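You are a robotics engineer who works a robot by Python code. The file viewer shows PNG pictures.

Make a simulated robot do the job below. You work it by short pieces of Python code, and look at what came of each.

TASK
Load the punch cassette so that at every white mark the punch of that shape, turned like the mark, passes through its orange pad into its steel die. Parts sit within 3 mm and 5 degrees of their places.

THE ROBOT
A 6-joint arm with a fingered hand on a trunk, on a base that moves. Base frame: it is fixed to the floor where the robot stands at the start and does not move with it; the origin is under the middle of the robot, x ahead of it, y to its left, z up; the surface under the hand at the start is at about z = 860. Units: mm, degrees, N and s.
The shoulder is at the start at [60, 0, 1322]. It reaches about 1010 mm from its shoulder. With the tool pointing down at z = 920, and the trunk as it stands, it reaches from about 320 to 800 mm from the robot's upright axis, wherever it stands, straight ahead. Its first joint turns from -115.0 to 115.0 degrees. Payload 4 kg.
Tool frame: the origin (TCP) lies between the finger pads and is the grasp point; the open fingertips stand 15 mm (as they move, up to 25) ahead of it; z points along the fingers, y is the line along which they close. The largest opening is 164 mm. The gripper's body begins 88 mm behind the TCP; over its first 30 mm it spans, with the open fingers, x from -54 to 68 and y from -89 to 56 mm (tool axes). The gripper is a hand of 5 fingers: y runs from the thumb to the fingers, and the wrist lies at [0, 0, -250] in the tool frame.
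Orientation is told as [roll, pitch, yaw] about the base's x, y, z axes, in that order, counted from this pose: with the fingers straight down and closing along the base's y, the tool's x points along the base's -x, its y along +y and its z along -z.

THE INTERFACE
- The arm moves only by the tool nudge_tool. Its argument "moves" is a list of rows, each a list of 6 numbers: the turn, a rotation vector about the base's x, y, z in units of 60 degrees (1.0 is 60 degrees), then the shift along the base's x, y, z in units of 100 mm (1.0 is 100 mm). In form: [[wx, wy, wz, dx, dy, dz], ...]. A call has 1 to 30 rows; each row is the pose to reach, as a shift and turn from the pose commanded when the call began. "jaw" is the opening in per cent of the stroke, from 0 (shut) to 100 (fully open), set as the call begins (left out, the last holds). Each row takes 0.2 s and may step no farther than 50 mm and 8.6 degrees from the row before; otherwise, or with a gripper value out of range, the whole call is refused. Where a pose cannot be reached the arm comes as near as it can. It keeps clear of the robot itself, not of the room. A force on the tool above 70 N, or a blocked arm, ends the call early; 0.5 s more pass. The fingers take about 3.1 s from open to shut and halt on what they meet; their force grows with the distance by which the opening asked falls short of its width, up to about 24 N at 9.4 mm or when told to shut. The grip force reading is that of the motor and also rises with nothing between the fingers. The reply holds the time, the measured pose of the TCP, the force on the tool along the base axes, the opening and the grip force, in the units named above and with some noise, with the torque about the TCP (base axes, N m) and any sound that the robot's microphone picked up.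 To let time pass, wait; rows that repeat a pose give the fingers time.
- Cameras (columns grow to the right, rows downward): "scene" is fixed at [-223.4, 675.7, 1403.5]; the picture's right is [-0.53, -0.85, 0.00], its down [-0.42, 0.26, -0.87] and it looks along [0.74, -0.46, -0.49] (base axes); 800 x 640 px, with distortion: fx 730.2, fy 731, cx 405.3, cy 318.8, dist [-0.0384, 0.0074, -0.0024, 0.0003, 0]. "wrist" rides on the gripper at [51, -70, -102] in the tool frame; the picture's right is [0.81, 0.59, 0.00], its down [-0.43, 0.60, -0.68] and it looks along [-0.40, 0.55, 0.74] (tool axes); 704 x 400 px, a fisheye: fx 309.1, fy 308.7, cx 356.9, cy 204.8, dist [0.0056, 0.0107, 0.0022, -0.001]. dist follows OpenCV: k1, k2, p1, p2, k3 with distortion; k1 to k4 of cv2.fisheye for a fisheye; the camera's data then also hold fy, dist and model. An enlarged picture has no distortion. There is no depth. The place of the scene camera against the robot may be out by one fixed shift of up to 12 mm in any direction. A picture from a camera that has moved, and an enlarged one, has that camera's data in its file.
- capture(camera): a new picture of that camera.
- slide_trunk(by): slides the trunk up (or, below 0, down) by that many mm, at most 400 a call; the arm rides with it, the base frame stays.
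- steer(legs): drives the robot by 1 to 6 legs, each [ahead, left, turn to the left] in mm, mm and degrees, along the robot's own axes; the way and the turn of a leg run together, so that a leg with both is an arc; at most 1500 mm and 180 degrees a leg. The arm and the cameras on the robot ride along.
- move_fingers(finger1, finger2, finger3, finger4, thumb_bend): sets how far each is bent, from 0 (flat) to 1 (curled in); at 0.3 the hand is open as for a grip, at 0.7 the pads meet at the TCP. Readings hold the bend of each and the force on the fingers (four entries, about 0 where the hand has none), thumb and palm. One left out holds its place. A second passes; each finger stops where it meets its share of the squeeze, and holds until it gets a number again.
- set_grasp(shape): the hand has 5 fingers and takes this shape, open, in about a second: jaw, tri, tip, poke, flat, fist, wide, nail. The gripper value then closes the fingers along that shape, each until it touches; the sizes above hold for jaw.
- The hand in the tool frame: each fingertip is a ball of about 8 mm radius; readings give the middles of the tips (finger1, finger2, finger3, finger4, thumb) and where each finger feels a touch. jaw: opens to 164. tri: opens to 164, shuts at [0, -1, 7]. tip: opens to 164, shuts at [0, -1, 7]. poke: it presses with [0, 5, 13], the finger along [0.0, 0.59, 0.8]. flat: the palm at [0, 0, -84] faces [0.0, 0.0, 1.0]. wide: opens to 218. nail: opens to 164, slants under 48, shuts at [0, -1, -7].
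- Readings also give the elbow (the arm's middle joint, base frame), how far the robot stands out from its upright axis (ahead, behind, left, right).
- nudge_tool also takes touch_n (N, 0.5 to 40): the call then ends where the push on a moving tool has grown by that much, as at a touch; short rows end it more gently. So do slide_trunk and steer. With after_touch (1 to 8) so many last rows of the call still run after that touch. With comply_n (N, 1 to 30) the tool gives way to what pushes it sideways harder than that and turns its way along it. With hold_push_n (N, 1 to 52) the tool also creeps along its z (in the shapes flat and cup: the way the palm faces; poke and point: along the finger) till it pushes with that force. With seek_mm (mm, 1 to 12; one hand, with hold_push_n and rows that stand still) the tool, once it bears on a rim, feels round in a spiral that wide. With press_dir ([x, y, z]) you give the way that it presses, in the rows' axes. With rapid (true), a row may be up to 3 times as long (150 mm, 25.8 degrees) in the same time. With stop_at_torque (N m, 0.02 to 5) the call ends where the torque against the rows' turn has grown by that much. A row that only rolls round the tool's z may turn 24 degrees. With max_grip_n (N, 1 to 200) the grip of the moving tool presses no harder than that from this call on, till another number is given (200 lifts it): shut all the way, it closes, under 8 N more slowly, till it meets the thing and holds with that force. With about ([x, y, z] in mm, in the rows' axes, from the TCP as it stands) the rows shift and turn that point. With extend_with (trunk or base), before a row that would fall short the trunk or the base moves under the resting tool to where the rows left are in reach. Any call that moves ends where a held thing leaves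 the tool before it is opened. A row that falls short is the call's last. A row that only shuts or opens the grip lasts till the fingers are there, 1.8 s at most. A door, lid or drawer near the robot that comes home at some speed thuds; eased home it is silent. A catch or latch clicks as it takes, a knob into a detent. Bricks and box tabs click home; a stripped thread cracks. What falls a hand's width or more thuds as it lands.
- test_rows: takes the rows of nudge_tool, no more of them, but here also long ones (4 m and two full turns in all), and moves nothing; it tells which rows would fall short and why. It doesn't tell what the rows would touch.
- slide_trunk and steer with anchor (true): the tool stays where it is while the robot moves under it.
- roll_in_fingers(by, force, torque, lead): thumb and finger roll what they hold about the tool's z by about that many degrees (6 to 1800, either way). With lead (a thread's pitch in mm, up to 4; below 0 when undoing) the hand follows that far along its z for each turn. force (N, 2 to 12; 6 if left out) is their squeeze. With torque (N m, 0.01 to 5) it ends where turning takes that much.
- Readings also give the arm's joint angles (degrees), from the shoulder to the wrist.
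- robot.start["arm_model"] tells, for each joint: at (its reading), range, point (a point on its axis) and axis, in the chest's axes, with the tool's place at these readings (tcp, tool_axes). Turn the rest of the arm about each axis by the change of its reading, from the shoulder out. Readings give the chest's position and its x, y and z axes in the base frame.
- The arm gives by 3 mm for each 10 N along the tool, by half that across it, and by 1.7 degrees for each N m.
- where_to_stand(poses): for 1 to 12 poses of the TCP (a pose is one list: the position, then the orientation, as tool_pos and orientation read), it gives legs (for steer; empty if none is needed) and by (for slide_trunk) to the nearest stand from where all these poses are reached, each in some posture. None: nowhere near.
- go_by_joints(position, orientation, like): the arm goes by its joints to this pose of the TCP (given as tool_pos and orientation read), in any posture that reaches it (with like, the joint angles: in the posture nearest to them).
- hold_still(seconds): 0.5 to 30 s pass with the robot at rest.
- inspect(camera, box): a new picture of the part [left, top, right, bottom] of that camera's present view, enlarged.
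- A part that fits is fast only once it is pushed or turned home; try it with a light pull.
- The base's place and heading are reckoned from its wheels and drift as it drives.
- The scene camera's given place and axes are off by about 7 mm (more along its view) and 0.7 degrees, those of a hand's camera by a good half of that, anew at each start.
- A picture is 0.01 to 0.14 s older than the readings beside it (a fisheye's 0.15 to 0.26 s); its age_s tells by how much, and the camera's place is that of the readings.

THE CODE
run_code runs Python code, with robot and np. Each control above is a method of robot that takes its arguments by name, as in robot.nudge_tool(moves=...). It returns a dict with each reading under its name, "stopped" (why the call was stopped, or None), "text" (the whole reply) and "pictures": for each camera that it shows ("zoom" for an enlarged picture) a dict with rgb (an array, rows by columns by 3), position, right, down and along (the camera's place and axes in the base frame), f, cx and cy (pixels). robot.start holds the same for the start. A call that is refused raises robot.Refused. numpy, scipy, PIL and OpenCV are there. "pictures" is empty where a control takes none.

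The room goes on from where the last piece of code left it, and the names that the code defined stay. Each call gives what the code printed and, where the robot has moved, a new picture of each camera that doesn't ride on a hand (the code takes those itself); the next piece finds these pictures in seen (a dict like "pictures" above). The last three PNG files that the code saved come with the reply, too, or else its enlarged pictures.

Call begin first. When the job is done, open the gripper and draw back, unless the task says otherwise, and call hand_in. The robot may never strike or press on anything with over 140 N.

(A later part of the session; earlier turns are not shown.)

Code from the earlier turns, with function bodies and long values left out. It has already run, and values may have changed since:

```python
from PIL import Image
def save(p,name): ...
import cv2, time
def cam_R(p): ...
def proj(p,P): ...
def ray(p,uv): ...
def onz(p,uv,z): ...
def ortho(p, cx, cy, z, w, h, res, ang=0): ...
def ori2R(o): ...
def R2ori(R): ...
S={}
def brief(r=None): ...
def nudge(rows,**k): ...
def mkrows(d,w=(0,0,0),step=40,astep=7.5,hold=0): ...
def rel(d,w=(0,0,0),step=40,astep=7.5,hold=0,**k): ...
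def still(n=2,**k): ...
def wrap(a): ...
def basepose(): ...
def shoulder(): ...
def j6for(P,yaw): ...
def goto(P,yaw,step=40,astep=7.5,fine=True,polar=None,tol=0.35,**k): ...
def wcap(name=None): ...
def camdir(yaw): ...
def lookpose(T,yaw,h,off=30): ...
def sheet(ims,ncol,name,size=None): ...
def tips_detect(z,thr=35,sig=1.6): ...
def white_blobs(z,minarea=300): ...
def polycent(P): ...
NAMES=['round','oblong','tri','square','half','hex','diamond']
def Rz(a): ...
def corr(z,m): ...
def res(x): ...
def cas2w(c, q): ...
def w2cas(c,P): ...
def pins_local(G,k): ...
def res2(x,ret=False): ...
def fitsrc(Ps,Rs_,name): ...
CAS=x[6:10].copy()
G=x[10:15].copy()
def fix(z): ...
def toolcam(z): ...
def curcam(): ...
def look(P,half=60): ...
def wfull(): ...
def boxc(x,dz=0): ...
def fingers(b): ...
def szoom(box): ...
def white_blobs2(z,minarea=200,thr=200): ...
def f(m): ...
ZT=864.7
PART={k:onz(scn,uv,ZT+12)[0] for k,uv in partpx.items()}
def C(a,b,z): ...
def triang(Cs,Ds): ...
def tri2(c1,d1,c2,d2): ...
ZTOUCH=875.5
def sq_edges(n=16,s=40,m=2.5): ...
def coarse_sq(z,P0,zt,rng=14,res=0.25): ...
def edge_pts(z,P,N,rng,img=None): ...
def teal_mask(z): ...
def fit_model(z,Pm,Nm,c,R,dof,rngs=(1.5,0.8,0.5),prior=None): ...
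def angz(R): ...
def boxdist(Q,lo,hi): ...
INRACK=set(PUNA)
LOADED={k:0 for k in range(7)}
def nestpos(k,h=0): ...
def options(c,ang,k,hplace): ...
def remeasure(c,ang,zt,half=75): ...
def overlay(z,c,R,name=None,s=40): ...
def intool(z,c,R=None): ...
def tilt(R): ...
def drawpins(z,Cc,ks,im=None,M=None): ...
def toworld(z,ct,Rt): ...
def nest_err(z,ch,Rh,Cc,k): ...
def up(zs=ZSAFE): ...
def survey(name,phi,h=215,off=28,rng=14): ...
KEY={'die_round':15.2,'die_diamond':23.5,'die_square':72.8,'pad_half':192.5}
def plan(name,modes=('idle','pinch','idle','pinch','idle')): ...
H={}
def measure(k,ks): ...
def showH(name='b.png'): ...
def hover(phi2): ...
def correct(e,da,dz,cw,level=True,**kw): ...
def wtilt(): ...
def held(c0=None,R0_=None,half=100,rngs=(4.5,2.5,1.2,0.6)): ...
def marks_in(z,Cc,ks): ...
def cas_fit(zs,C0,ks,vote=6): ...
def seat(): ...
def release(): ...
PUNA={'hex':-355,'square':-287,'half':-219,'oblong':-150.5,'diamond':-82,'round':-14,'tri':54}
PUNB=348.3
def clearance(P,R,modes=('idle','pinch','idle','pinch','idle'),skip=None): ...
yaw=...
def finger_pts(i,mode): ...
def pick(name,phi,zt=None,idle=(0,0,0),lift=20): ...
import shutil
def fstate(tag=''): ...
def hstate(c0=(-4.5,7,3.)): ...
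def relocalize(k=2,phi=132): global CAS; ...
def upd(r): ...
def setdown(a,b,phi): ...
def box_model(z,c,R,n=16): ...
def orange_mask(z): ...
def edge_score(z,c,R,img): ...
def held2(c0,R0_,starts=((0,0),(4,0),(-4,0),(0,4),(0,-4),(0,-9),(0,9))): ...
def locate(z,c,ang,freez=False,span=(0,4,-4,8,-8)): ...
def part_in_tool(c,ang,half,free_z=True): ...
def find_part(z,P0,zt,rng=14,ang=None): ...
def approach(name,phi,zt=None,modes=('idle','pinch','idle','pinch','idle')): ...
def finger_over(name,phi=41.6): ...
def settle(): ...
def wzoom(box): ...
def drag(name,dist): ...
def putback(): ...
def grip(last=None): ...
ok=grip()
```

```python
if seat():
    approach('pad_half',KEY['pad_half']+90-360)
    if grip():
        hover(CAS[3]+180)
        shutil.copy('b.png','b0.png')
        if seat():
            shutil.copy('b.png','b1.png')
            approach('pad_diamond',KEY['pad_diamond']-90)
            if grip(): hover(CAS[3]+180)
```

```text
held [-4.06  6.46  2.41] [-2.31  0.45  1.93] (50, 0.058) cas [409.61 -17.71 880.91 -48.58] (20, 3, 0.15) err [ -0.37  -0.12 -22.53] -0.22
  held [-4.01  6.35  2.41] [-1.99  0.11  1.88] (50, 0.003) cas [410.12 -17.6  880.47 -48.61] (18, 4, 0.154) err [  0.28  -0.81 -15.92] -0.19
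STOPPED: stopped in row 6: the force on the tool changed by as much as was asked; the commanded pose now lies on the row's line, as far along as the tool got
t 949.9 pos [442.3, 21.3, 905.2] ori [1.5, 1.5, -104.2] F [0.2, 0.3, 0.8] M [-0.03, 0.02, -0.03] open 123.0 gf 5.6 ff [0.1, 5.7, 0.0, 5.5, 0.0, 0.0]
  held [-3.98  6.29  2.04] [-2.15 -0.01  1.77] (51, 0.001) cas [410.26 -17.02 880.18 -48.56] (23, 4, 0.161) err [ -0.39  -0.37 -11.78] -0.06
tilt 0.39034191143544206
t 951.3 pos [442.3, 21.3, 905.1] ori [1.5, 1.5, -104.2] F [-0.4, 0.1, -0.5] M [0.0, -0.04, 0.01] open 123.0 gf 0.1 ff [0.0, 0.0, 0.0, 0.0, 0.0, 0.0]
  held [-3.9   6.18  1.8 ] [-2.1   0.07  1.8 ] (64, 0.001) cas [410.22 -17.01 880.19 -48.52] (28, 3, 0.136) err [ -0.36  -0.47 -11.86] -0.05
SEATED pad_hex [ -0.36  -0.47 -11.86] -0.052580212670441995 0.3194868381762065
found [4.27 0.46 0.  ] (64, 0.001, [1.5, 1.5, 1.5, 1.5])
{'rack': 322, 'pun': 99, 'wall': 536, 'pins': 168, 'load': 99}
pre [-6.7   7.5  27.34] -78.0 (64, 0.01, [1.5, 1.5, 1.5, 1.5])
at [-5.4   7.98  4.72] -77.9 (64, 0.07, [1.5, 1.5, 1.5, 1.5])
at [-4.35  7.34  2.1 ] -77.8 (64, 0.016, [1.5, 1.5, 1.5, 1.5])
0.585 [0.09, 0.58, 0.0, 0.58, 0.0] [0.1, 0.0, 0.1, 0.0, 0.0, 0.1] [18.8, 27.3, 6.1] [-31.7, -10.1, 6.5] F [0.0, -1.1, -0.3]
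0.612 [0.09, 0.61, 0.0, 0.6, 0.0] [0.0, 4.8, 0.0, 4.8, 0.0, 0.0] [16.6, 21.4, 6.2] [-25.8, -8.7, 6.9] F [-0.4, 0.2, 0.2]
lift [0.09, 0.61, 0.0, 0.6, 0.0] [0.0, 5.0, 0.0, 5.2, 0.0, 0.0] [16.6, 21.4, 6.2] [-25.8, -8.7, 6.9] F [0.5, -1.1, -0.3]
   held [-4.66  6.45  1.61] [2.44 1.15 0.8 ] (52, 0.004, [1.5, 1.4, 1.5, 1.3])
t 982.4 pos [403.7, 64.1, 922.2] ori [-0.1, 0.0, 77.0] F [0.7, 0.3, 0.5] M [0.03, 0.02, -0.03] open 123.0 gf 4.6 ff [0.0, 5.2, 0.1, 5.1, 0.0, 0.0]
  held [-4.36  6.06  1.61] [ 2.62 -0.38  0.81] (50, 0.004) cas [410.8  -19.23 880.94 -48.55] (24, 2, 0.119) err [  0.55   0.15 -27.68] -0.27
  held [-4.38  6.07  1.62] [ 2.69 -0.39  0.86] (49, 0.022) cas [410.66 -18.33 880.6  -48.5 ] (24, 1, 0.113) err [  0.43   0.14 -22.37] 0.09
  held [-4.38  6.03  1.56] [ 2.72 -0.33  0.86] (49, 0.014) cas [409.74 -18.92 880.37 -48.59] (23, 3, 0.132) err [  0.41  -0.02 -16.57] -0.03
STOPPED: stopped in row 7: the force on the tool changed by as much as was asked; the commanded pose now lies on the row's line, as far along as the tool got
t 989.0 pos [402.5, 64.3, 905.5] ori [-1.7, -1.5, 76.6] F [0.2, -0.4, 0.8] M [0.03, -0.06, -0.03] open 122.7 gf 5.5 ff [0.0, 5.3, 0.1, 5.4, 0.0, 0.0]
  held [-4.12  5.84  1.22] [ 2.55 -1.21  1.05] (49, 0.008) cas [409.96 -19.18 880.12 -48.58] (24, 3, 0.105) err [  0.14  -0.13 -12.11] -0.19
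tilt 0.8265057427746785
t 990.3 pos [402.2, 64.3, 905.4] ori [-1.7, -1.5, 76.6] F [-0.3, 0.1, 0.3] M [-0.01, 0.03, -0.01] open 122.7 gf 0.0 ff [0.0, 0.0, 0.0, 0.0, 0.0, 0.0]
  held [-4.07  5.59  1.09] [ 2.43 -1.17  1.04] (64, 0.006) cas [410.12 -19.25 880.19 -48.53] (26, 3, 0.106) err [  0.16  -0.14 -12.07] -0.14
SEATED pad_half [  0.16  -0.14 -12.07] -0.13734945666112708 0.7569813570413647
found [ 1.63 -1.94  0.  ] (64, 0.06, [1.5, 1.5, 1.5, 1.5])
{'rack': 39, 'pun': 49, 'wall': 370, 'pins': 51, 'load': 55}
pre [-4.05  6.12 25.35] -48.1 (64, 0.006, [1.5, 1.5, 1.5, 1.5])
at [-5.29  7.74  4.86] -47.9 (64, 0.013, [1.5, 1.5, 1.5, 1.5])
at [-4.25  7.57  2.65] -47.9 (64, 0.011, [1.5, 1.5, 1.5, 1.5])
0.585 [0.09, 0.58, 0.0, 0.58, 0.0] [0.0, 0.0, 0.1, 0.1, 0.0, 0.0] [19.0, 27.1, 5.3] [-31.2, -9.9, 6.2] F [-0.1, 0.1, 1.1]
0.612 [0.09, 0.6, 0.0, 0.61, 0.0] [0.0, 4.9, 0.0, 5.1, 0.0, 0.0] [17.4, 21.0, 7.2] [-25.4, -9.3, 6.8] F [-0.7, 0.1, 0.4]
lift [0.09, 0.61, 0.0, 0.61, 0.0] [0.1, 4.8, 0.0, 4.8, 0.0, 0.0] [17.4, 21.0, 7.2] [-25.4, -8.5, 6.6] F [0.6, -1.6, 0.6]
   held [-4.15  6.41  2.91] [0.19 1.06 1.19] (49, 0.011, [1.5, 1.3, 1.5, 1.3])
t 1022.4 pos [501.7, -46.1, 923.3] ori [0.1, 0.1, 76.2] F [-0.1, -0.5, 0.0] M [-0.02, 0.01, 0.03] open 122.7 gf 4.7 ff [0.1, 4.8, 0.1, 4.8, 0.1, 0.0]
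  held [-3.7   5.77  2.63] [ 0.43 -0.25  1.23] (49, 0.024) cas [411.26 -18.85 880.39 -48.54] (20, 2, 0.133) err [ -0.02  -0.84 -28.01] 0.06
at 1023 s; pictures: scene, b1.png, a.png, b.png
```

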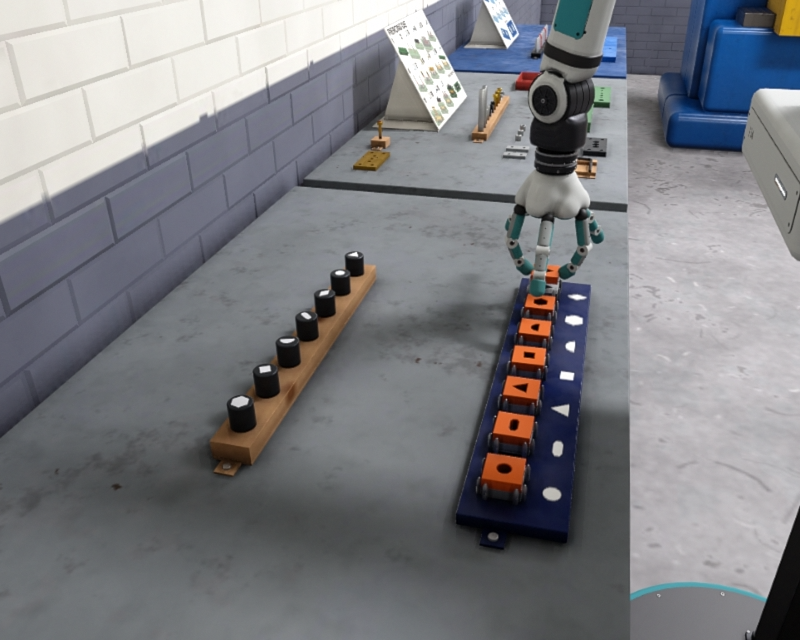

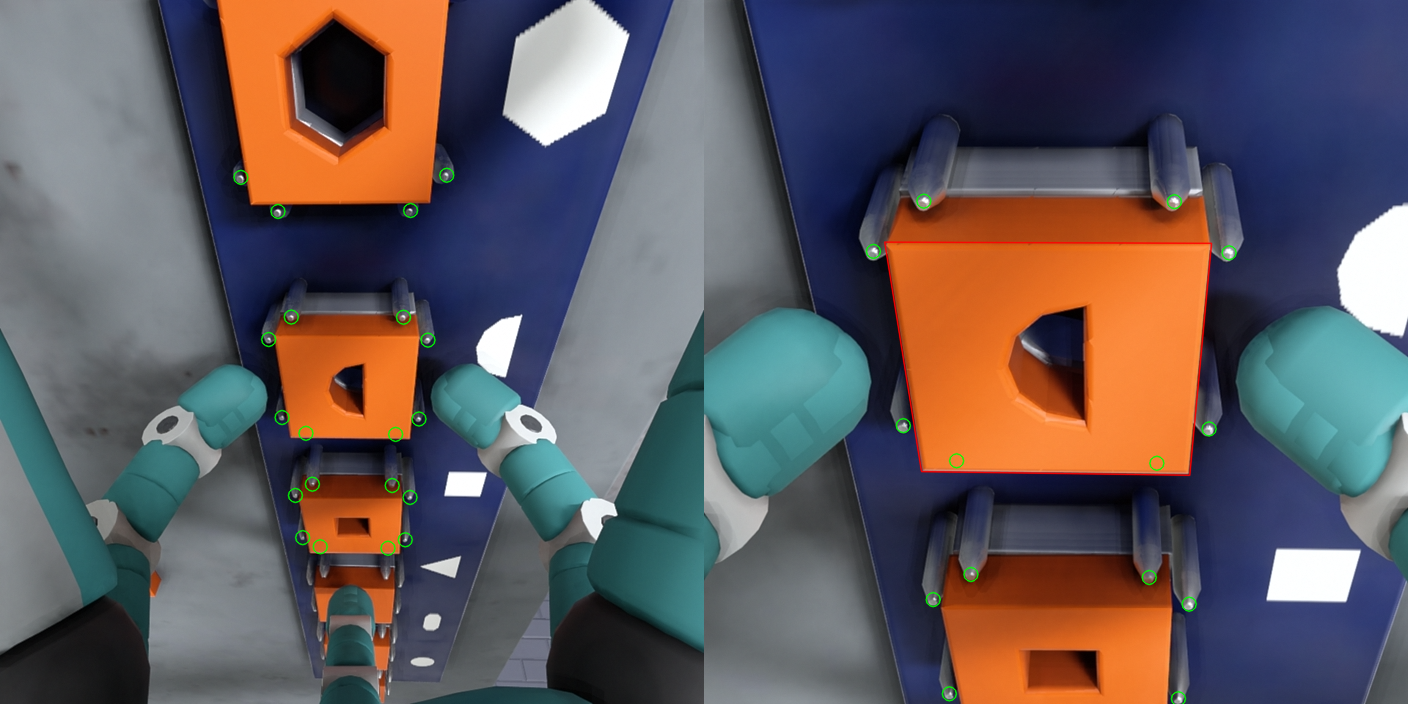

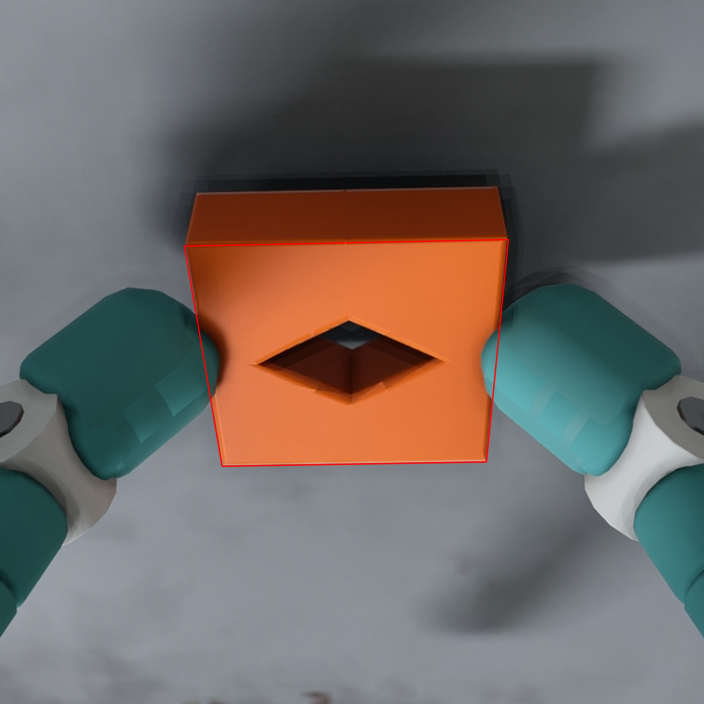

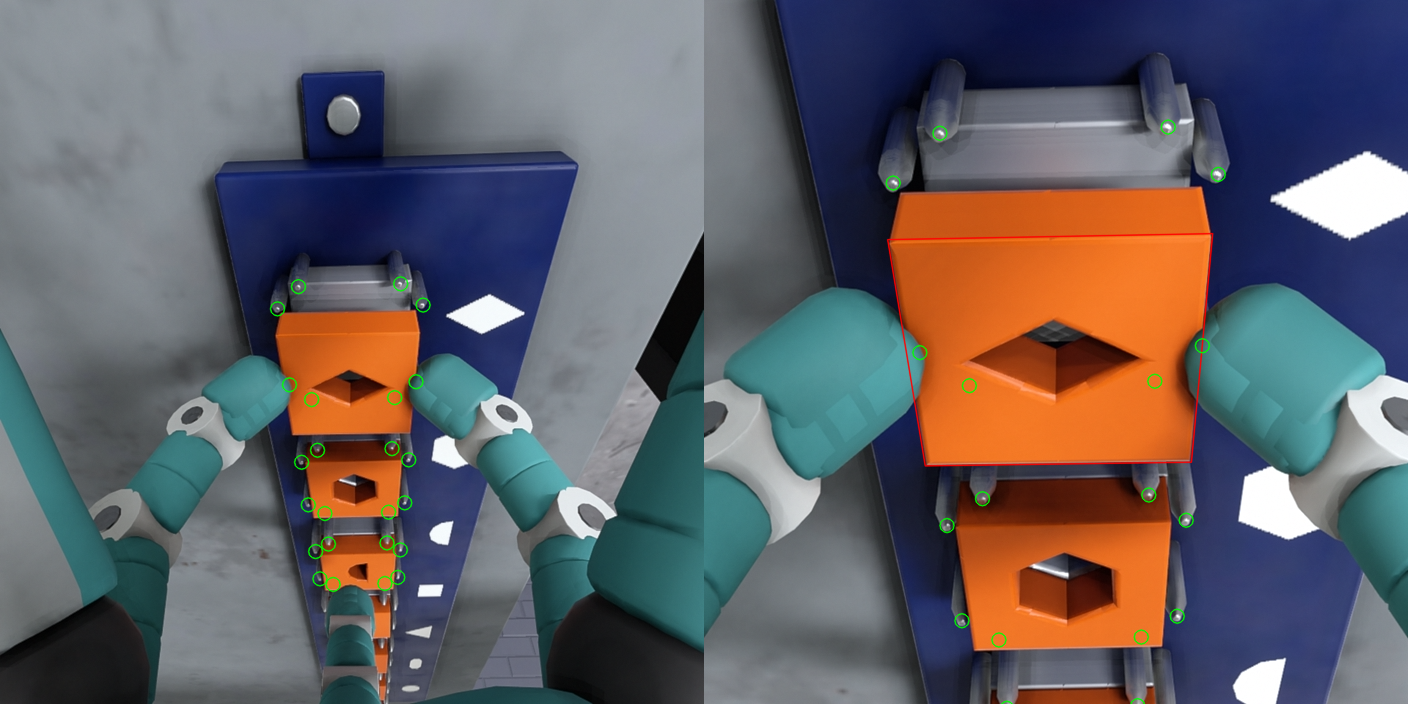

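```python
if seat():
    up()
    TOP=[]
    for k in range(6,-1,-1):
        T=nestpos(k,24); yaw=CAS[3]+180-53.9 if k==6 else yaw
        yaw=CAS[3]+90+180-53.9
        P=lookpose(T,yaw,190,13)
        P2=lookpose(T,yaw-180,190,13)
        goto(P2,yaw-180,fine=False)
        z=look(T,52); TOP.append(z)
    ims=[]
    for k,z in zip(range(6,-1,-1),TOP):
        T=nestpos(k,24); c,a,q=locate(z,T,CAS[3]); print(NAMES[k],w2cas(CAS,c)-[(k-5)*G[0],G[1],24],round(a-CAS[3],2),q)
        ims.append(ortho(z,c[0],c[1],c[2],44,44,0.11,a+90))
    sheet(ims[::-1],4,'s.png')
```

```text
held [-3.76  5.86  2.74] [ 0.39 -0.32  1.21] (50, 0.021) cas [410.44 -19.2  880.56 -48.44] (20, 2, 0.116) err [  0.05   0.36 -22.33] 0.16
  held [-3.73  5.78  2.71] [ 0.53 -0.27  1.22] (50, 0.009) cas [410.95 -19.27 880.84 -48.55] (17, 2, 0.102) err [  0.36  -0.17 -16.52] 0.06
STOPPED: stopped in row 6: the force on the tool changed by as much as was asked; the commanded pose now lies on the row's line, as far along as the tool got
t 1028.7 pos [503.4, -45.5, 908.1] ori [0.1, 0.1, 76.2] F [-0.6, 0.3, 0.9] M [-0.02, -0.01, -0.01] open 122.7 gf 4.9 ff [0.0, 5.2, 0.0, 5.0, 0.0, 0.0]
  held [-3.46  5.72  2.35] [ 0.03 -0.98  1.39] (50, 0.028) cas [411.54 -18.33 880.63 -48.45] (21, 2, 0.095) err [ -0.79  -0.01 -12.42] -0.0
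tilt 1.0256744197183938
t 1030.2 pos [502.7, -45.8, 905.9] ori [0.1, 0.1, 76.2] F [1.3, -0.2, -1.1] M [-0.03, -0.01, 0.0] open 122.7 gf 0.1 ff [0.0, 0.0, 0.1, 0.0, 0.0, 0.0]
  held [-3.61  5.66  1.55] [-0.06 -0.93  1.42] (64, 0.004) cas [411.01 -18.88 880.73 -48.59] (20, 4, 0.133) err [ -0.17  -0.57 -11.87] -0.12
SEATED pad_diamond [ -0.17  -0.57 -11.87] -0.11769930468267376 0.9616482068716823
diamond [-0.85  0.78  0.  ] 0.06 (64, 0.006, [1.5, 1.5, 1.5, 1.5])
hex [-0.67  0.19  0.  ] -0.01 (64, 0.065, [1.5, 1.5, 1.5, 1.5])
half [-1.54 -0.07  0.  ] 0.09 (64, 0.062, [1.5, 1.5, 1.5, 1.5])
square [-0.22 -0.36  0.  ] 1.55 (64, 0.092, [1.5, 1.5, 1.5, 1.5])
tri [-0.29 -0.81  0.  ] -0.01 (64, 0.043, [1.5, 1.5, 1.5, 1.5])
oblong [-0.39 -1.93  0.  ] -0.46 (61, 0.124, [1.5, 1.5, 1.5, 1.3])
round [-0.65 -0.11  0.  ] 0.55 (60, 0.11, [1.5, 1.5, 1.5, 1.1])
at 1046 s; pictures: scene, b.png, s.png
```

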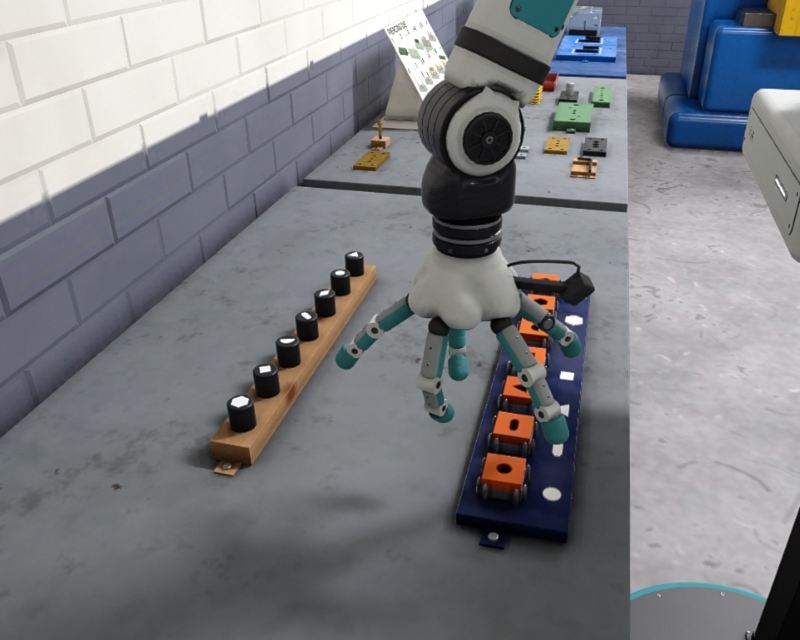

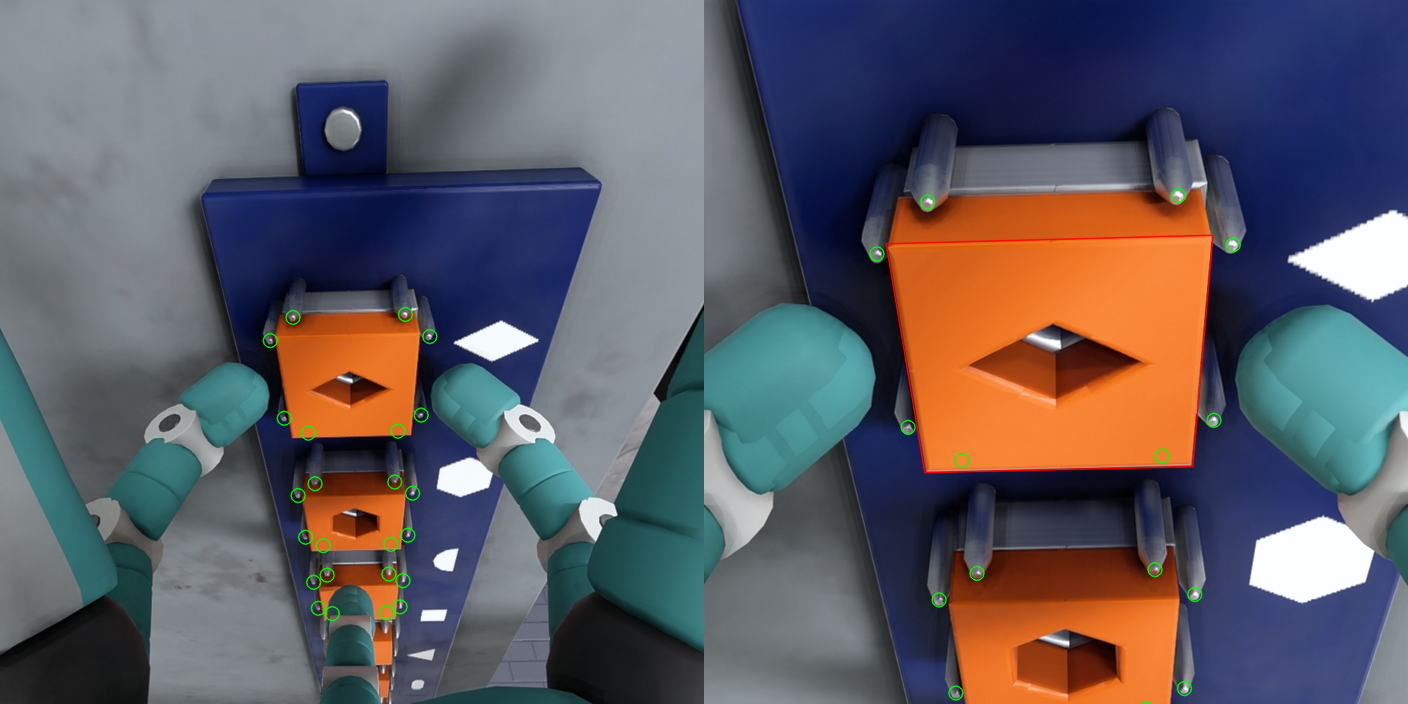

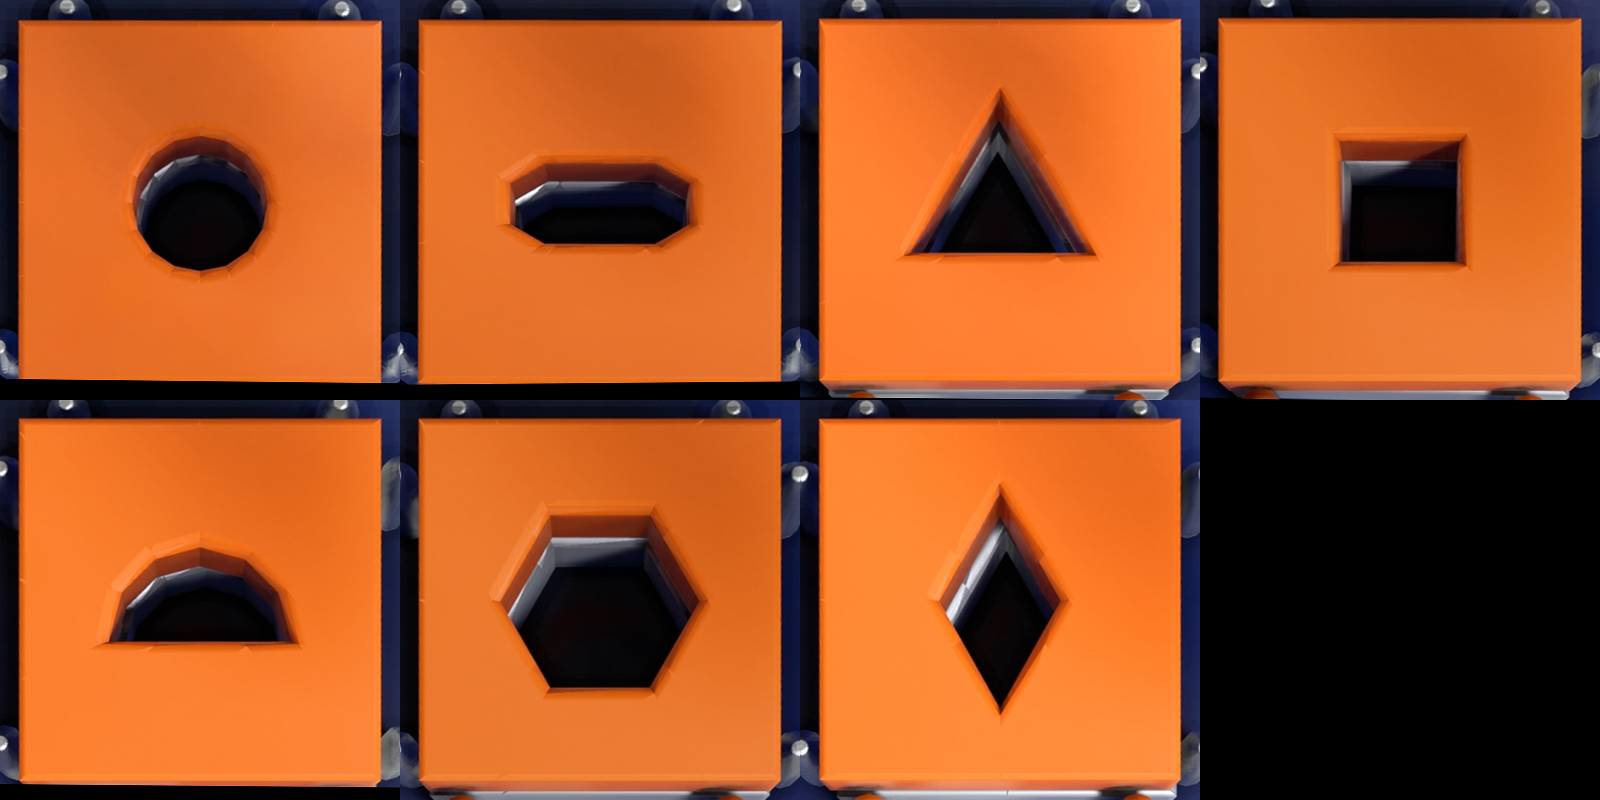

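```python
PV={}
for n in ['hex','square','half','oblong','diamond','round','tri']:
    T=C(PUNA[n],PUNB,ZT+54); yaw=CAS[3]+90-53.9
    goto(lookpose(T,yaw,175,27),yaw,fine=False)
    PV[n]=look(T,50)
PV2={}
for n in ['tri','oblong','hex']:
    T=C(PUNA[n],PUNB,ZT+54); yaw=CAS[3]+270-53.9
    goto(lookpose(T,yaw,175,35),yaw,fine=False)
    PV2[n]=look(T,55)
def mark_contour(z,T):
    u=proj(z,T); bl_=white_blobs2(z,500,150)
    return min(bl_,key=lambda c:np.linalg.norm(c.mean(0)-u))
for n in PV2:
    T=C(PUNA[n],PUNB,ZT+54); ce=[np.r_[polycent(onz(z,mark_contour(z,T),T[2]))[0],T[2]] for z in(PV[n],PV2[n])]
    P,e=triang([PV[n]['position'],PV2[n]['position']],[ce[0]-PV[n]['position'],ce[1]-PV2[n]['position']]); print(n,w2cas(CAS,P),P[2]-ZT,e)
sheet([PV[n]['rgb'] for n in PV]+[PV2['tri']['rgb']],4,'s.png',(400,400))
```

```text
tri [ 54.21 350.34  41.86] 57.30774912259608 [np.float64(0.06), np.float64(0.06)]
oblong [-150.51  350.74   42.41] 57.85772230579141 [np.float64(0.85), np.float64(0.85)]
hex [-353.07  348.36   41.43] 56.880277223154394 [np.float64(0.58), np.float64(0.58)]
at 1067 s; pictures: scene, s.png
```

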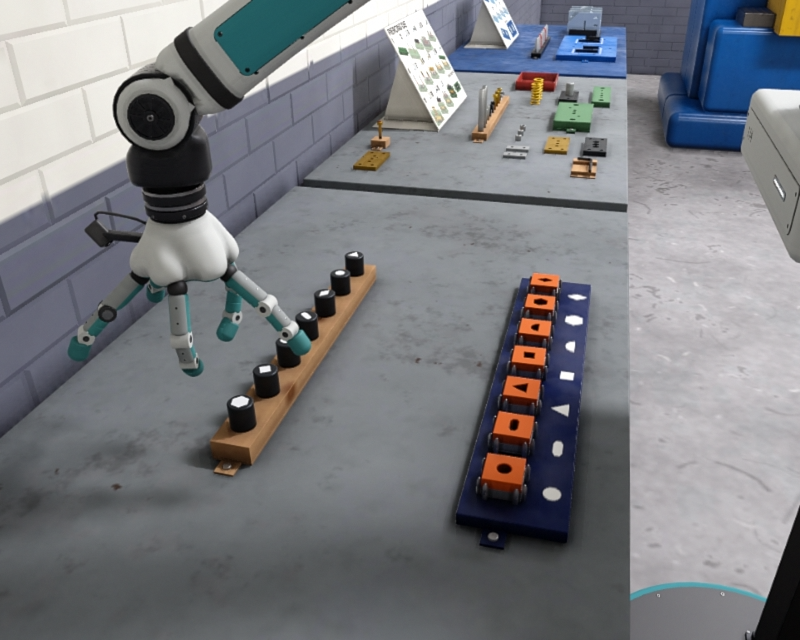

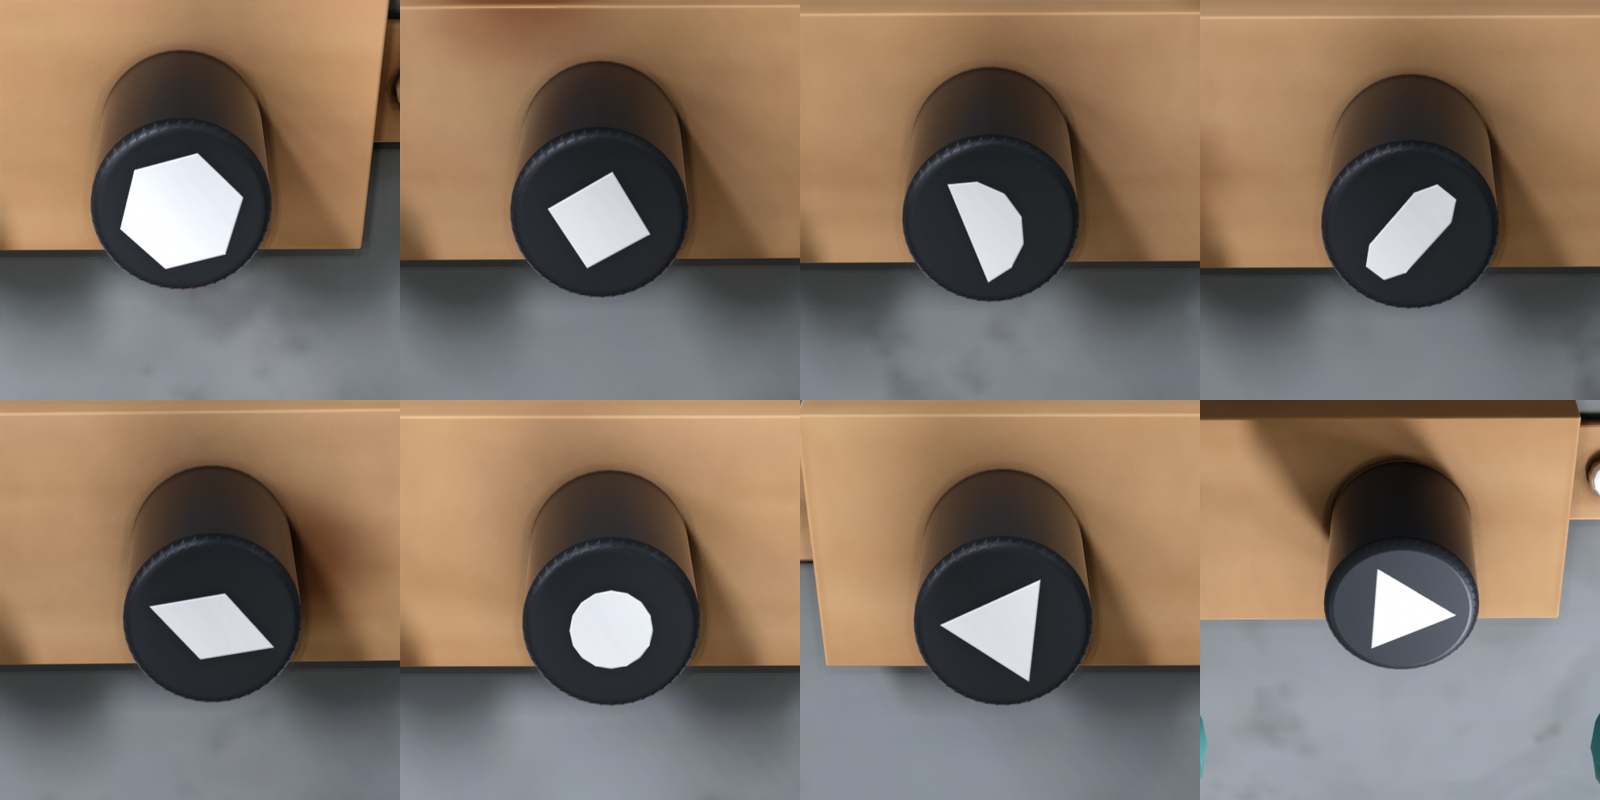

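```python
ZP=ZT+57
NV={'hex':6,'square':4,'half':7,'oblong':8,'diamond':4,'round':16,'tri':3}
def poly_from(z,T,nv):
    c=mark_contour(z,T); q=onz(z,c,T[2])[:,:2]; ce,ar=polycent(q)
    q=q-ce; eps=1.0
    for eps in np.linspace(1.2,0.05,60):
        ap=cv2.approxPolyDP(q.astype(np.float32)[:,None],eps,True)[:,0]
        if len(ap)>=nv: break
    # refine by line fits
    L=[]
    for i in range(len(ap)):
        a,b=ap[i],ap[(i+1)%len(ap)]; d=(b-a)/np.linalg.norm(b-a); t=(q-a)@d; nrm=np.array([d[1],-d[0]])
        m=(t>0.15*np.linalg.norm(b-a))&(t<0.85*np.linalg.norm(b-a))&(np.abs((q-a)@nrm)<0.6)
        p_=q[m].mean(0); u=np.linalg.svd(q[m]-p_)[2][0]; L.append((p_,u))
    Vv=[]
    for i in range(len(L)):
        (p1,u1),(p2,u2)=L[i-1],L[i]; t=np.linalg.solve(np.array([u1,-u2]).T,p2-p1); Vv.append(p1+t[0]*u1)
    return ce,np.array(Vv),ar
PP={}
for n in PV:
    T=C(PUNA[n],PUNB,ZP); ce,Vv,ar=poly_from(PV[n],T,NV[n]); PP[n]=(ce,Vv)
    print(n,w2cas(CAS,np.r_[ce,ZP])[:2],round(ar,1),'r',np.hypot(*Vv.T).round(2),'ang',np.degrees(np.arctan2(Vv[:,1],Vv[:,0])).round(1))
z=PV['square']; ce=PP['square'][0]; im=np.asarray(z['rgb']).copy()
th=np.linspace(0,2*np.pi,100)
for rr,dz,col in[(15,-1.5,(255,0,0)),(15,-32,(0,255,0)),(15,-30,(0,255,255))]:
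    U=proj(z,np.c_[ce[0]+rr*np.cos(th),ce[1]+rr*np.sin(th),np.full(100,ZP+dz)]); cv2.polylines(im,[np.round(U*16).astype(np.int32)],True,col,1,cv2.LINE_AA,4)
Image.fromarray(im).save('a.png')
```

```text
hex [-352.49  348.3 ] 285.9 r [10.5  10.46 10.5  10.51 10.47 10.49] ang [-153.4  -93.7  -33.3   26.4   86.5  146.8]
square [-286.65  348.68] 152.6 r [8.74 8.73 8.74 8.73] ang [-153.3  -63.4   26.6  116.6]
half [-217.66  348.87] 133.5 r [10.22 10.24  8.24  6.32  5.53  6.38  8.27] ang [ -96.1   39.1   67.1  103.1  151.5 -160.2 -123.4]
oblong [-151.35  351.17] 137.3 r [9.71 7.2  7.13 9.69 9.71 7.22 7.2  9.71] ang [-166.6 -144.9  -32.6  -10.1   13.3   35.1  148.   169.9]
diamond [-82.9  349.34] 134.7 r [10.9   6.18 10.94  6.17] ang [ -68.4   21.4  111.6 -158.1]
round [-14.06 350.01] 149.3 r [6.99 6.98 6.99 6.99 6.97 6.96 6.99 7.   6.98 7.   6.97 6.99 6.96 6.98 7.01 6.99] ang [-137.5 -114.6  -93.2  -70.5  -46.9  -25.2   -3.6   18.8   41.2   64.1   86.3  108.2  130.8  153.4  176.7 -160.1]
tri [ 54.27 350.49] 141.4 r [10.46 10.41 10.43] ang [-173.3  -53.3   66.4]
at 1067 s; pictures: a.png
```

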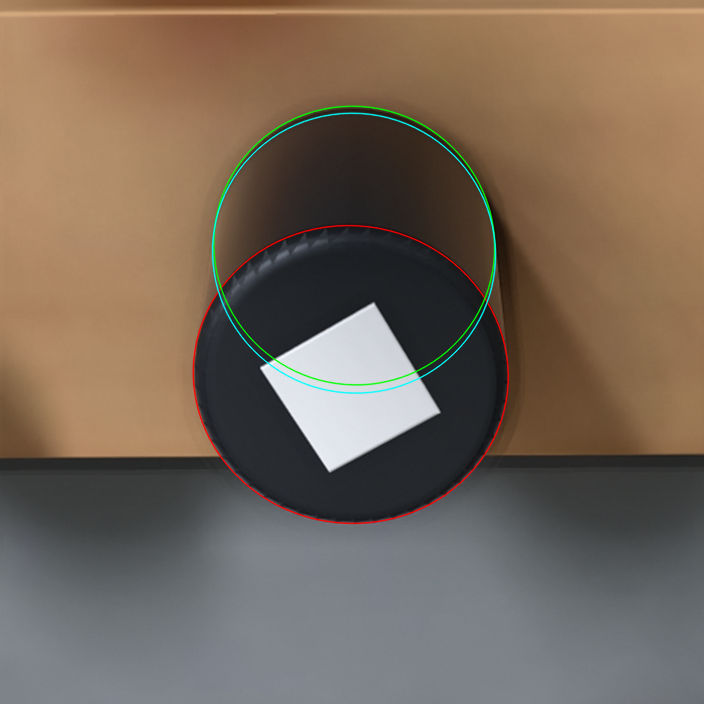

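```python
PKEY={'hex':56.5,'square':71.6,'half':151.5,'oblong':91.6,'diamond':111.6,'round':41.3,'tri':66.6}
PSYM={'hex':60,'square':90,'half':360,'oblong':180,'diamond':180,'round':22.5,'tri':120}
PPOS={n:np.r_[PP[n][0],ZP] for n in PP}
POLY={}
for n in PP:
    Vv=PP[n][1]@Rz(PKEY[n])[:2,:2]   # model x = key direction
    if n in('hex','square','tri','round'):
        m=len(Vv); R_={'hex':10.5,'square':8.74,'tri':10.45,'round':7.0}[n]; a0={'hex':30,'square':45,'tri':0,'round':0}[n]
        Vv=np.array([[R_*np.cos(np.radians(a0+360*i/m)),R_*np.sin(np.radians(a0+360*i/m))] for i in range(m)])
    Vv=Vv[np.argsort(np.arctan2(Vv[:,1],Vv[:,0]))]; POLY[n]=Vv; print(n,Vv.round(2).tolist())
for n in PUNA: PUNA[n]=w2cas(CAS,PPOS[n])[0]
PUNB=349.5
def clear_p(P,R,skip=None,kskip=None):
    modes=('idle','pinch','pinch','idle','pinch')
    Q=np.vstack([finger_pts(i,m) for i,m in enumerate(modes)])@R.T+P
    q=w2cas(CAS,Q); q[:,2]=Q[:,2]-(ZTOUCH-14.3)
    L=[(PUNA[n],PUNB,57) for n in INRACK if n!=skip]+[((k-5)*G[0],G[1],72) for k,v in LOADED.items() if v>2 and k!=kskip]
    return min([40]+[np.hypot(np.maximum(np.hypot(q[:,0]-a,q[:,1]-b)-15,0),np.maximum(q[:,2]-h,0)).min()-10 for a,b,h in L])
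ZG=ZTOUCH-14.3+57-13+6.5
def plan_p(n,show=6):
    k=NAMES.index(n); out=[]
    for y in np.arange(-180,180,4.):
        P=np.r_[PPOS[n][:2],ZG]; c1=clear_p(P,ori2R([0,0,y]),skip=n); j1=j6for(P,y)
        if abs(j1)>155 or c1<2: continue
        for m in range(int(round(360/PSYM[n]))):
            dy=wrap(CAS[3]+90-PKEY[n]+m*PSYM[n]); y2=wrap(y+dy); P2=np.r_[nestpos(k)[:2],ZG+14.5]; j2=j6for(P2,y2)
            if abs(j2)>155: continue
            c2=clear_p(P2,ori2R([0,0,y2]),kskip=k)
            out.append((min(c1,c2,14)-abs(j2-j1)*0.01,y,round(y2,1),round(c1),round(c2),round(j1),round(j2),round(wrap(y2+53.9-CAS[3]))))
    out.sort(reverse=True); print(n)
    for o in out[:show]: print('   ',[round(float(v),1) for v in o])
    return out
for n in('round','half','square'): plan_p(n)
```

```text
hex [[-9.09, -5.25], [-0.0, -10.5], [9.09, -5.25], [9.09, 5.25], [0.0, 10.5], [-9.09, 5.25]]
square [[-6.18, -6.18], [6.18, -6.18], [6.18, 6.18], [-6.18, 6.18]]
half [[-3.9, -9.47], [0.8, -8.2], [4.2, -4.73], [5.53, -0.0], [4.24, 4.77], [0.71, 8.24], [-3.9, 9.45]]
oblong [[-4.01, -5.9], [-1.96, -9.49], [1.97, -9.51], [3.98, -6.02], [3.98, 6.0], [1.96, 9.51], [-1.99, 9.5], [-3.97, 6.01]]
diamond [[-10.9, -0.0], [-0.02, -6.18], [10.94, 0.01], [-0.03, 6.17]]
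round [[-6.47, -2.68], [-4.95, -4.95], [-2.68, -6.47], [-0.0, -7.0], [2.68, -6.47], [4.95, -4.95], [6.47, -2.68], [7.0, 0.0], [6.47, 2.68], [4.95, 4.95], [2.68, 6.47], [0.0, 7.0], [-2.68, 6.47], [-4.95, 4.95], [-6.47, 2.68], [-7.0, 0.0]]
tri [[-5.23, -9.05], [10.45, 0.0], [-5.22, 9.05]]
round
    [14.0, -28.0, 17.2, 14.0, 40.0, -31.0, -29.0, 120.0]
    [14.0, -32.0, 13.2, 17.0, 40.0, -27.0, -25.0, 116.0]
    [14.0, -36.0, 9.2, 18.0, 40.0, -23.0, -21.0, 112.0]
    [14.0, -40.0, 5.2, 19.0, 40.0, -19.0, -17.0, 108.0]
    [14.0, -44.0, 1.2, 21.0, 40.0, -15.0, -13.0, 104.0]
    [14.0, -48.0, -2.8, 20.0, 40.0, -11.0, -9.0, 100.0]
half
    [13.1, -48.0, -158.0, 18.0, 40.0, 8.0, 100.0, -56.0]
    [10.7, -52.0, -162.0, 12.0, 40.0, 12.0, 104.0, -60.0]
    [8.8, -44.0, -154.0, 10.0, 40.0, 4.0, 96.0, -52.0]
    [3.8, 100.0, -10.0, 5.0, 40.0, -140.0, -48.0, 92.0]
    [3.3, -56.0, -166.0, 4.0, 40.0, 16.0, 108.0, -64.0]
    [2.4, -20.0, -130.0, 3.0, 40.0, -20.0, 72.0, -28.0]
square
    [13.8, -48.0, -78.1, 18.0, 40.0, 14.0, 34.0, 24.0]
    [13.8, -52.0, -82.1, 24.0, 40.0, 18.0, 38.0, 20.0]
    [13.8, -56.0, -86.1, 21.0, 40.0, 22.0, 42.0, 16.0]
    [13.8, -60.0, -90.1, 20.0, 40.0, 26.0, 46.0, 12.0]
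    [13.8, -64.0, -94.1, 18.0, 40.0, 30.0, 50.0, 8.0]
    [13.8, -68.0, -98.1, 14.0, 40.0, 34.0, 54.0, 4.0]
at 1067 s; pictures: none, as the robot has not moved
```

```python
HH=32.0; RB=15.0; RT=15.0; ZRT=-1.5
def punch_model(n,camloc):
    Vv=POLY[n]; P=[];N=[];grp=[]
    per=np.linalg.norm(Vv-np.roll(Vv,-1,0),axis=1).sum()
    for a,b in zip(Vv,np.roll(Vv,-1,0)):
        L=np.linalg.norm(b-a); d=(b-a)/L; m=max(1,int(round(40*L/per)))
        for t in (np.arange(m)+0.5)/m:
            P.append(np.r_[a+(0.1+0.8*t)*(b-a),0]); N.append([d[1],-d[0],0]); grp.append(0)
    a0=np.arctan2(camloc[1],camloc[0])
    for t in np.radians(np.linspace(-62,62,28)):
        u=np.array([np.cos(a0+t),np.sin(a0+t),0]); P.append(RB*u+[0,0,-HH]); N.append(u); grp.append(1)
    for t in np.radians(np.linspace(-85,85,28)):
        u=-np.array([np.cos(a0+t),np.sin(a0+t),0]); P.append(RT*u+[0,0,ZRT]); N.append(u); grp.append(2)
    return np.array(P),np.array(N,float),np.array(grp)
def fit_punch(z,n,c,R,dof=(0,1,2,3,4,5),init=True):
    c=np.array(c,float)
    if init:
        ct=mark_contour(z,c); nrm=R[:,2]; Dr=ray(z,ct); C0=np.asarray(z['position'])
        Q=C0+Dr*(((c-C0)@nrm)/(Dr@nrm))[:,None]; ql=(Q-c)@R; ce,ar=polycent(ql[:,:2]); c=c+R@np.r_[ce,0]
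        s_=np.sqrt(polycent(POLY[n])[1]/ar); c=C0+(c-C0)*np.clip(s_*0.995,0.9,1.1)
        P,N,g=punch_model(n,R.T@(C0-c))
        c,R,q=fit_model(z,P[g==0],N[g==0],c,R,[0,1,2,5] if n!='round' else [0,1,2],rngs=(1.5,0.8))
    P,N,g=punch_model(n,R.T@(np.asarray(z['position'])-c))
    dd=[d for d in dof if not(n=='round' and d==5)]
    c,R,q=fit_model(z,P,N,c,R,dd,rngs=(2.0,1.0,0.5))
    return c,R,q
def draw_punch(z,n,c,R,im=None,L=22):
    im=np.asarray(z['rgb']).astype(np.uint8).copy() if im is None else im
    P,N,g=punch_model(n,R.T@(np.asarray(z['position'])-c))
    for u in proj(z,P@R.T+c): cv2.circle(im,tuple(np.round(u*16).astype(int)),20,(255,0,0),-1,cv2.LINE_AA,4)
    if L:
        U=proj(z,np.c_[POLY[n],np.full(len(POLY[n]),-HH-L)]@R.T+c); cv2.polylines(im,[np.round(U*16).astype(np.int32)],True,(0,255,0),1,cv2.LINE_AA,4)
    return im
def rim_resid(z,n,c,R):
    P,N,g=punch_model(n,R.T@(np.asarray(z['position'])-c)); uv,st=edge_pts(z,P@R.T+c,N@R.T,1.0); tm=teal_mask(z)
    Dr=ray(z,uv); C0=np.asarray(z['position']); nrm=R[:,2]; t=((P@R.T+c-C0)@nrm)/(Dr@nrm); e=(((C0+Dr*t[:,None]-c)@R-P)*N).sum(1)
    ii=np.clip(uv.round().astype(int),0,703); e[tm[ii[:,1],ii[:,0]]|(st<0.25)]=np.nan
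    return [e[g==i].round(2) for i in range(3)]
goto(C(-14,300,1020),-48,fine=False)
upd(robot.set_grasp(shape='tip')); still(5); still(12,jaw=28); print(S['r']['bend'],S['r']['fingertips'],S['r']['opening'])
n='round'; yaw=-48
goto(np.r_[PPOS[n][:2],ZG+35],yaw)
z=look(PPOS[n]-[0,0,12],75); c,R,q=fit_punch(z,n,PPOS[n],Rz(PKEY[n]),dof=(0,1,2,5)); print(c,q,intool(z,c)); 
Image.fromarray(draw_punch(z,n,c,R,L=0)).save('a.png'); print(rim_resid(z,n,c,R))
```

```text
[0.0, 0.59, 0.59, 0.0, 0.58] [[113.4, -37.3, -11.3], [18.8, 25.1, 5.8], [-18.7, 25.1, 6.1], [-111.8, -37.0, -9.9], [-0.2, -31.4, 6.3]] 47.6
[663.   224.39 922.01] (95, 0.007) [ 1.1  -0.95 24.44]
[array([ 0.03,  0.03,  0.03,  0.03,  0.03,  0.09,  0.09,  0.15,  0.09,  0.09,  0.15,  0.15,  0.15,  0.15,  0.15,  0.09,  0.09,  0.09,  0.09,  0.09,  0.03,
        0.03,  0.03,  0.03, -0.03, -0.03, -0.03, -0.03, -0.03, -0.03, -0.03, -0.03,  0.03, -0.03,  0.03,  0.03,  0.03,  0.03,  0.03]), array([-0.03,  0.03,  0.09,  0.09,  0.76,  0.7 ,  0.58, -0.09, -0.03, -0.03,  0.03, -0.03, -0.03, -0.03, -0.03, -0.03, -0.03, -0.03,  0.03, -0.03,  0.03,
       -0.03, -0.03,  0.03, -0.03,  0.03,  0.03,  0.03]), array([-0.03, -0.03, -0.03, -0.03,  0.03, -0.03, -0.09, -0.09, -0.03, -0.03, -0.15, -0.15, -0.15, -0.09, -0.09, -0.09, -0.09,  0.03,  0.03, -0.03, -0.03,
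       -0.09, -0.09, -0.03,  0.03, -0.03, -0.03, -0.03])]
at 1081 s; pictures: scene, a.png
```

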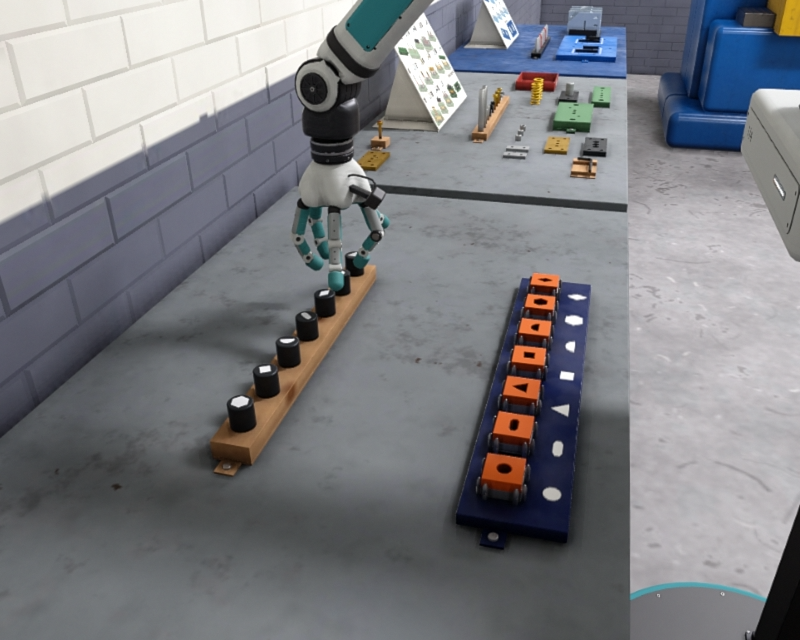

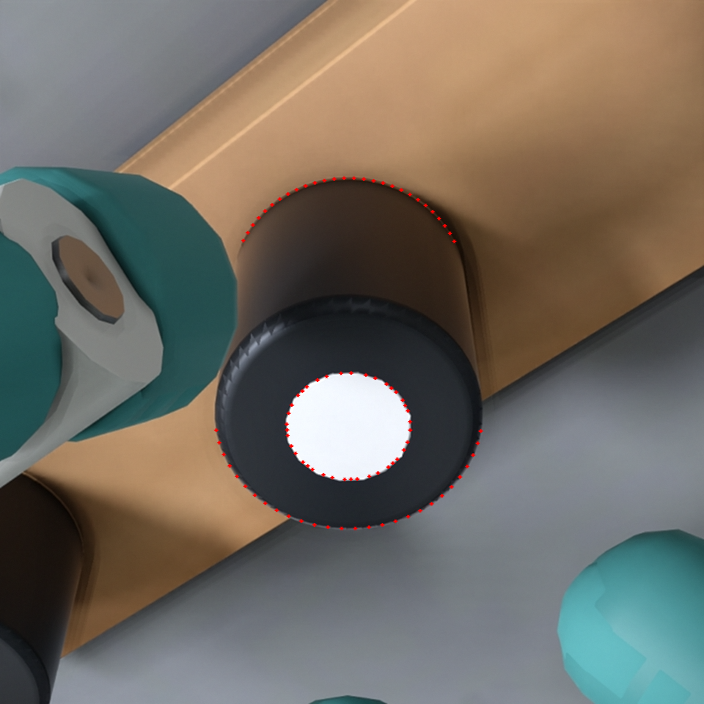

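```python
PC=np.array([0.5,0.3,-10.])
def pstate(tag=''):
    r=S['r']; print(tag,'bend',r['bend'],'ff',r['finger forces'],'tips',r['fingertips'][1],r['fingertips'][2],r['fingertips'][4],'F',r['ft_force'],'open',r['opening'],'z',r['tool_pos'][2])
ct=intool(z,c); e=S['R']@(ct-PC); rel([e[0],e[1],e[2]+15],step=8); rel([0,0,-15],step=3,touch_n=3)
z=look(PPOS[n]-[0,0,12],95); c,R,q=fit_punch(z,n,c,R,dof=(0,1,2,5)); ct=intool(z,c); print(c,q,ct)
c6,R6,q=fit_punch(z,n,c,R); print('free tilt',c6,R6[:,2],q)
e=S['R']@(ct-PC)
if np.linalg.norm(e)>1.2: rel(e*0.8)
r=still(8,jaw=0,max_grip_n=6); pstate('shut')
r=still(4); pstate('shut')
z=look(PPOS[n]-[0,0,12],95); c,R,q=fit_punch(z,n,c,R); print(c,R[:,2],q,intool(z,c))
Image.fromarray(draw_punch(z,n,c,R,L=0)).save('a.png')
```

```text
[662.29 224.8  921.61] (85, 0.062) [  0.67  -0.14 -10.21]
free tilt [662.18 224.77 921.7 ] [-0. -0.  1.] (85, 0.062)
shut bend [0.26, 0.64, 0.64, 0.24, 0.62] ff [0.1, 2.8, 2.7, 0.1, 4.3, 0.0] tips [12.2, 15.9, 5.6] [-12.6, 16.5, 6.2] [-0.5, -21.8, 6.3] F [0.4, -0.7, -0.3] open 28.0 z 911.9
shut bend [0.27, 0.64, 0.64, 0.26, 0.62] ff [0.0, 2.9, 2.8, 0.0, 4.3, 0.0] tips [12.1, 16.2, 7.9] [-12.6, 16.5, 6.2] [-0.5, -21.8, 6.3] F [0.2, 0.8, 0.2] open 27.6 z 911.9
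[661.76 224.5  921.57] [-0.   -0.01  1.  ] (69, 0.066) [  0.71  -0.81 -10.37]
at 1088 s; pictures: scene, a.png
```

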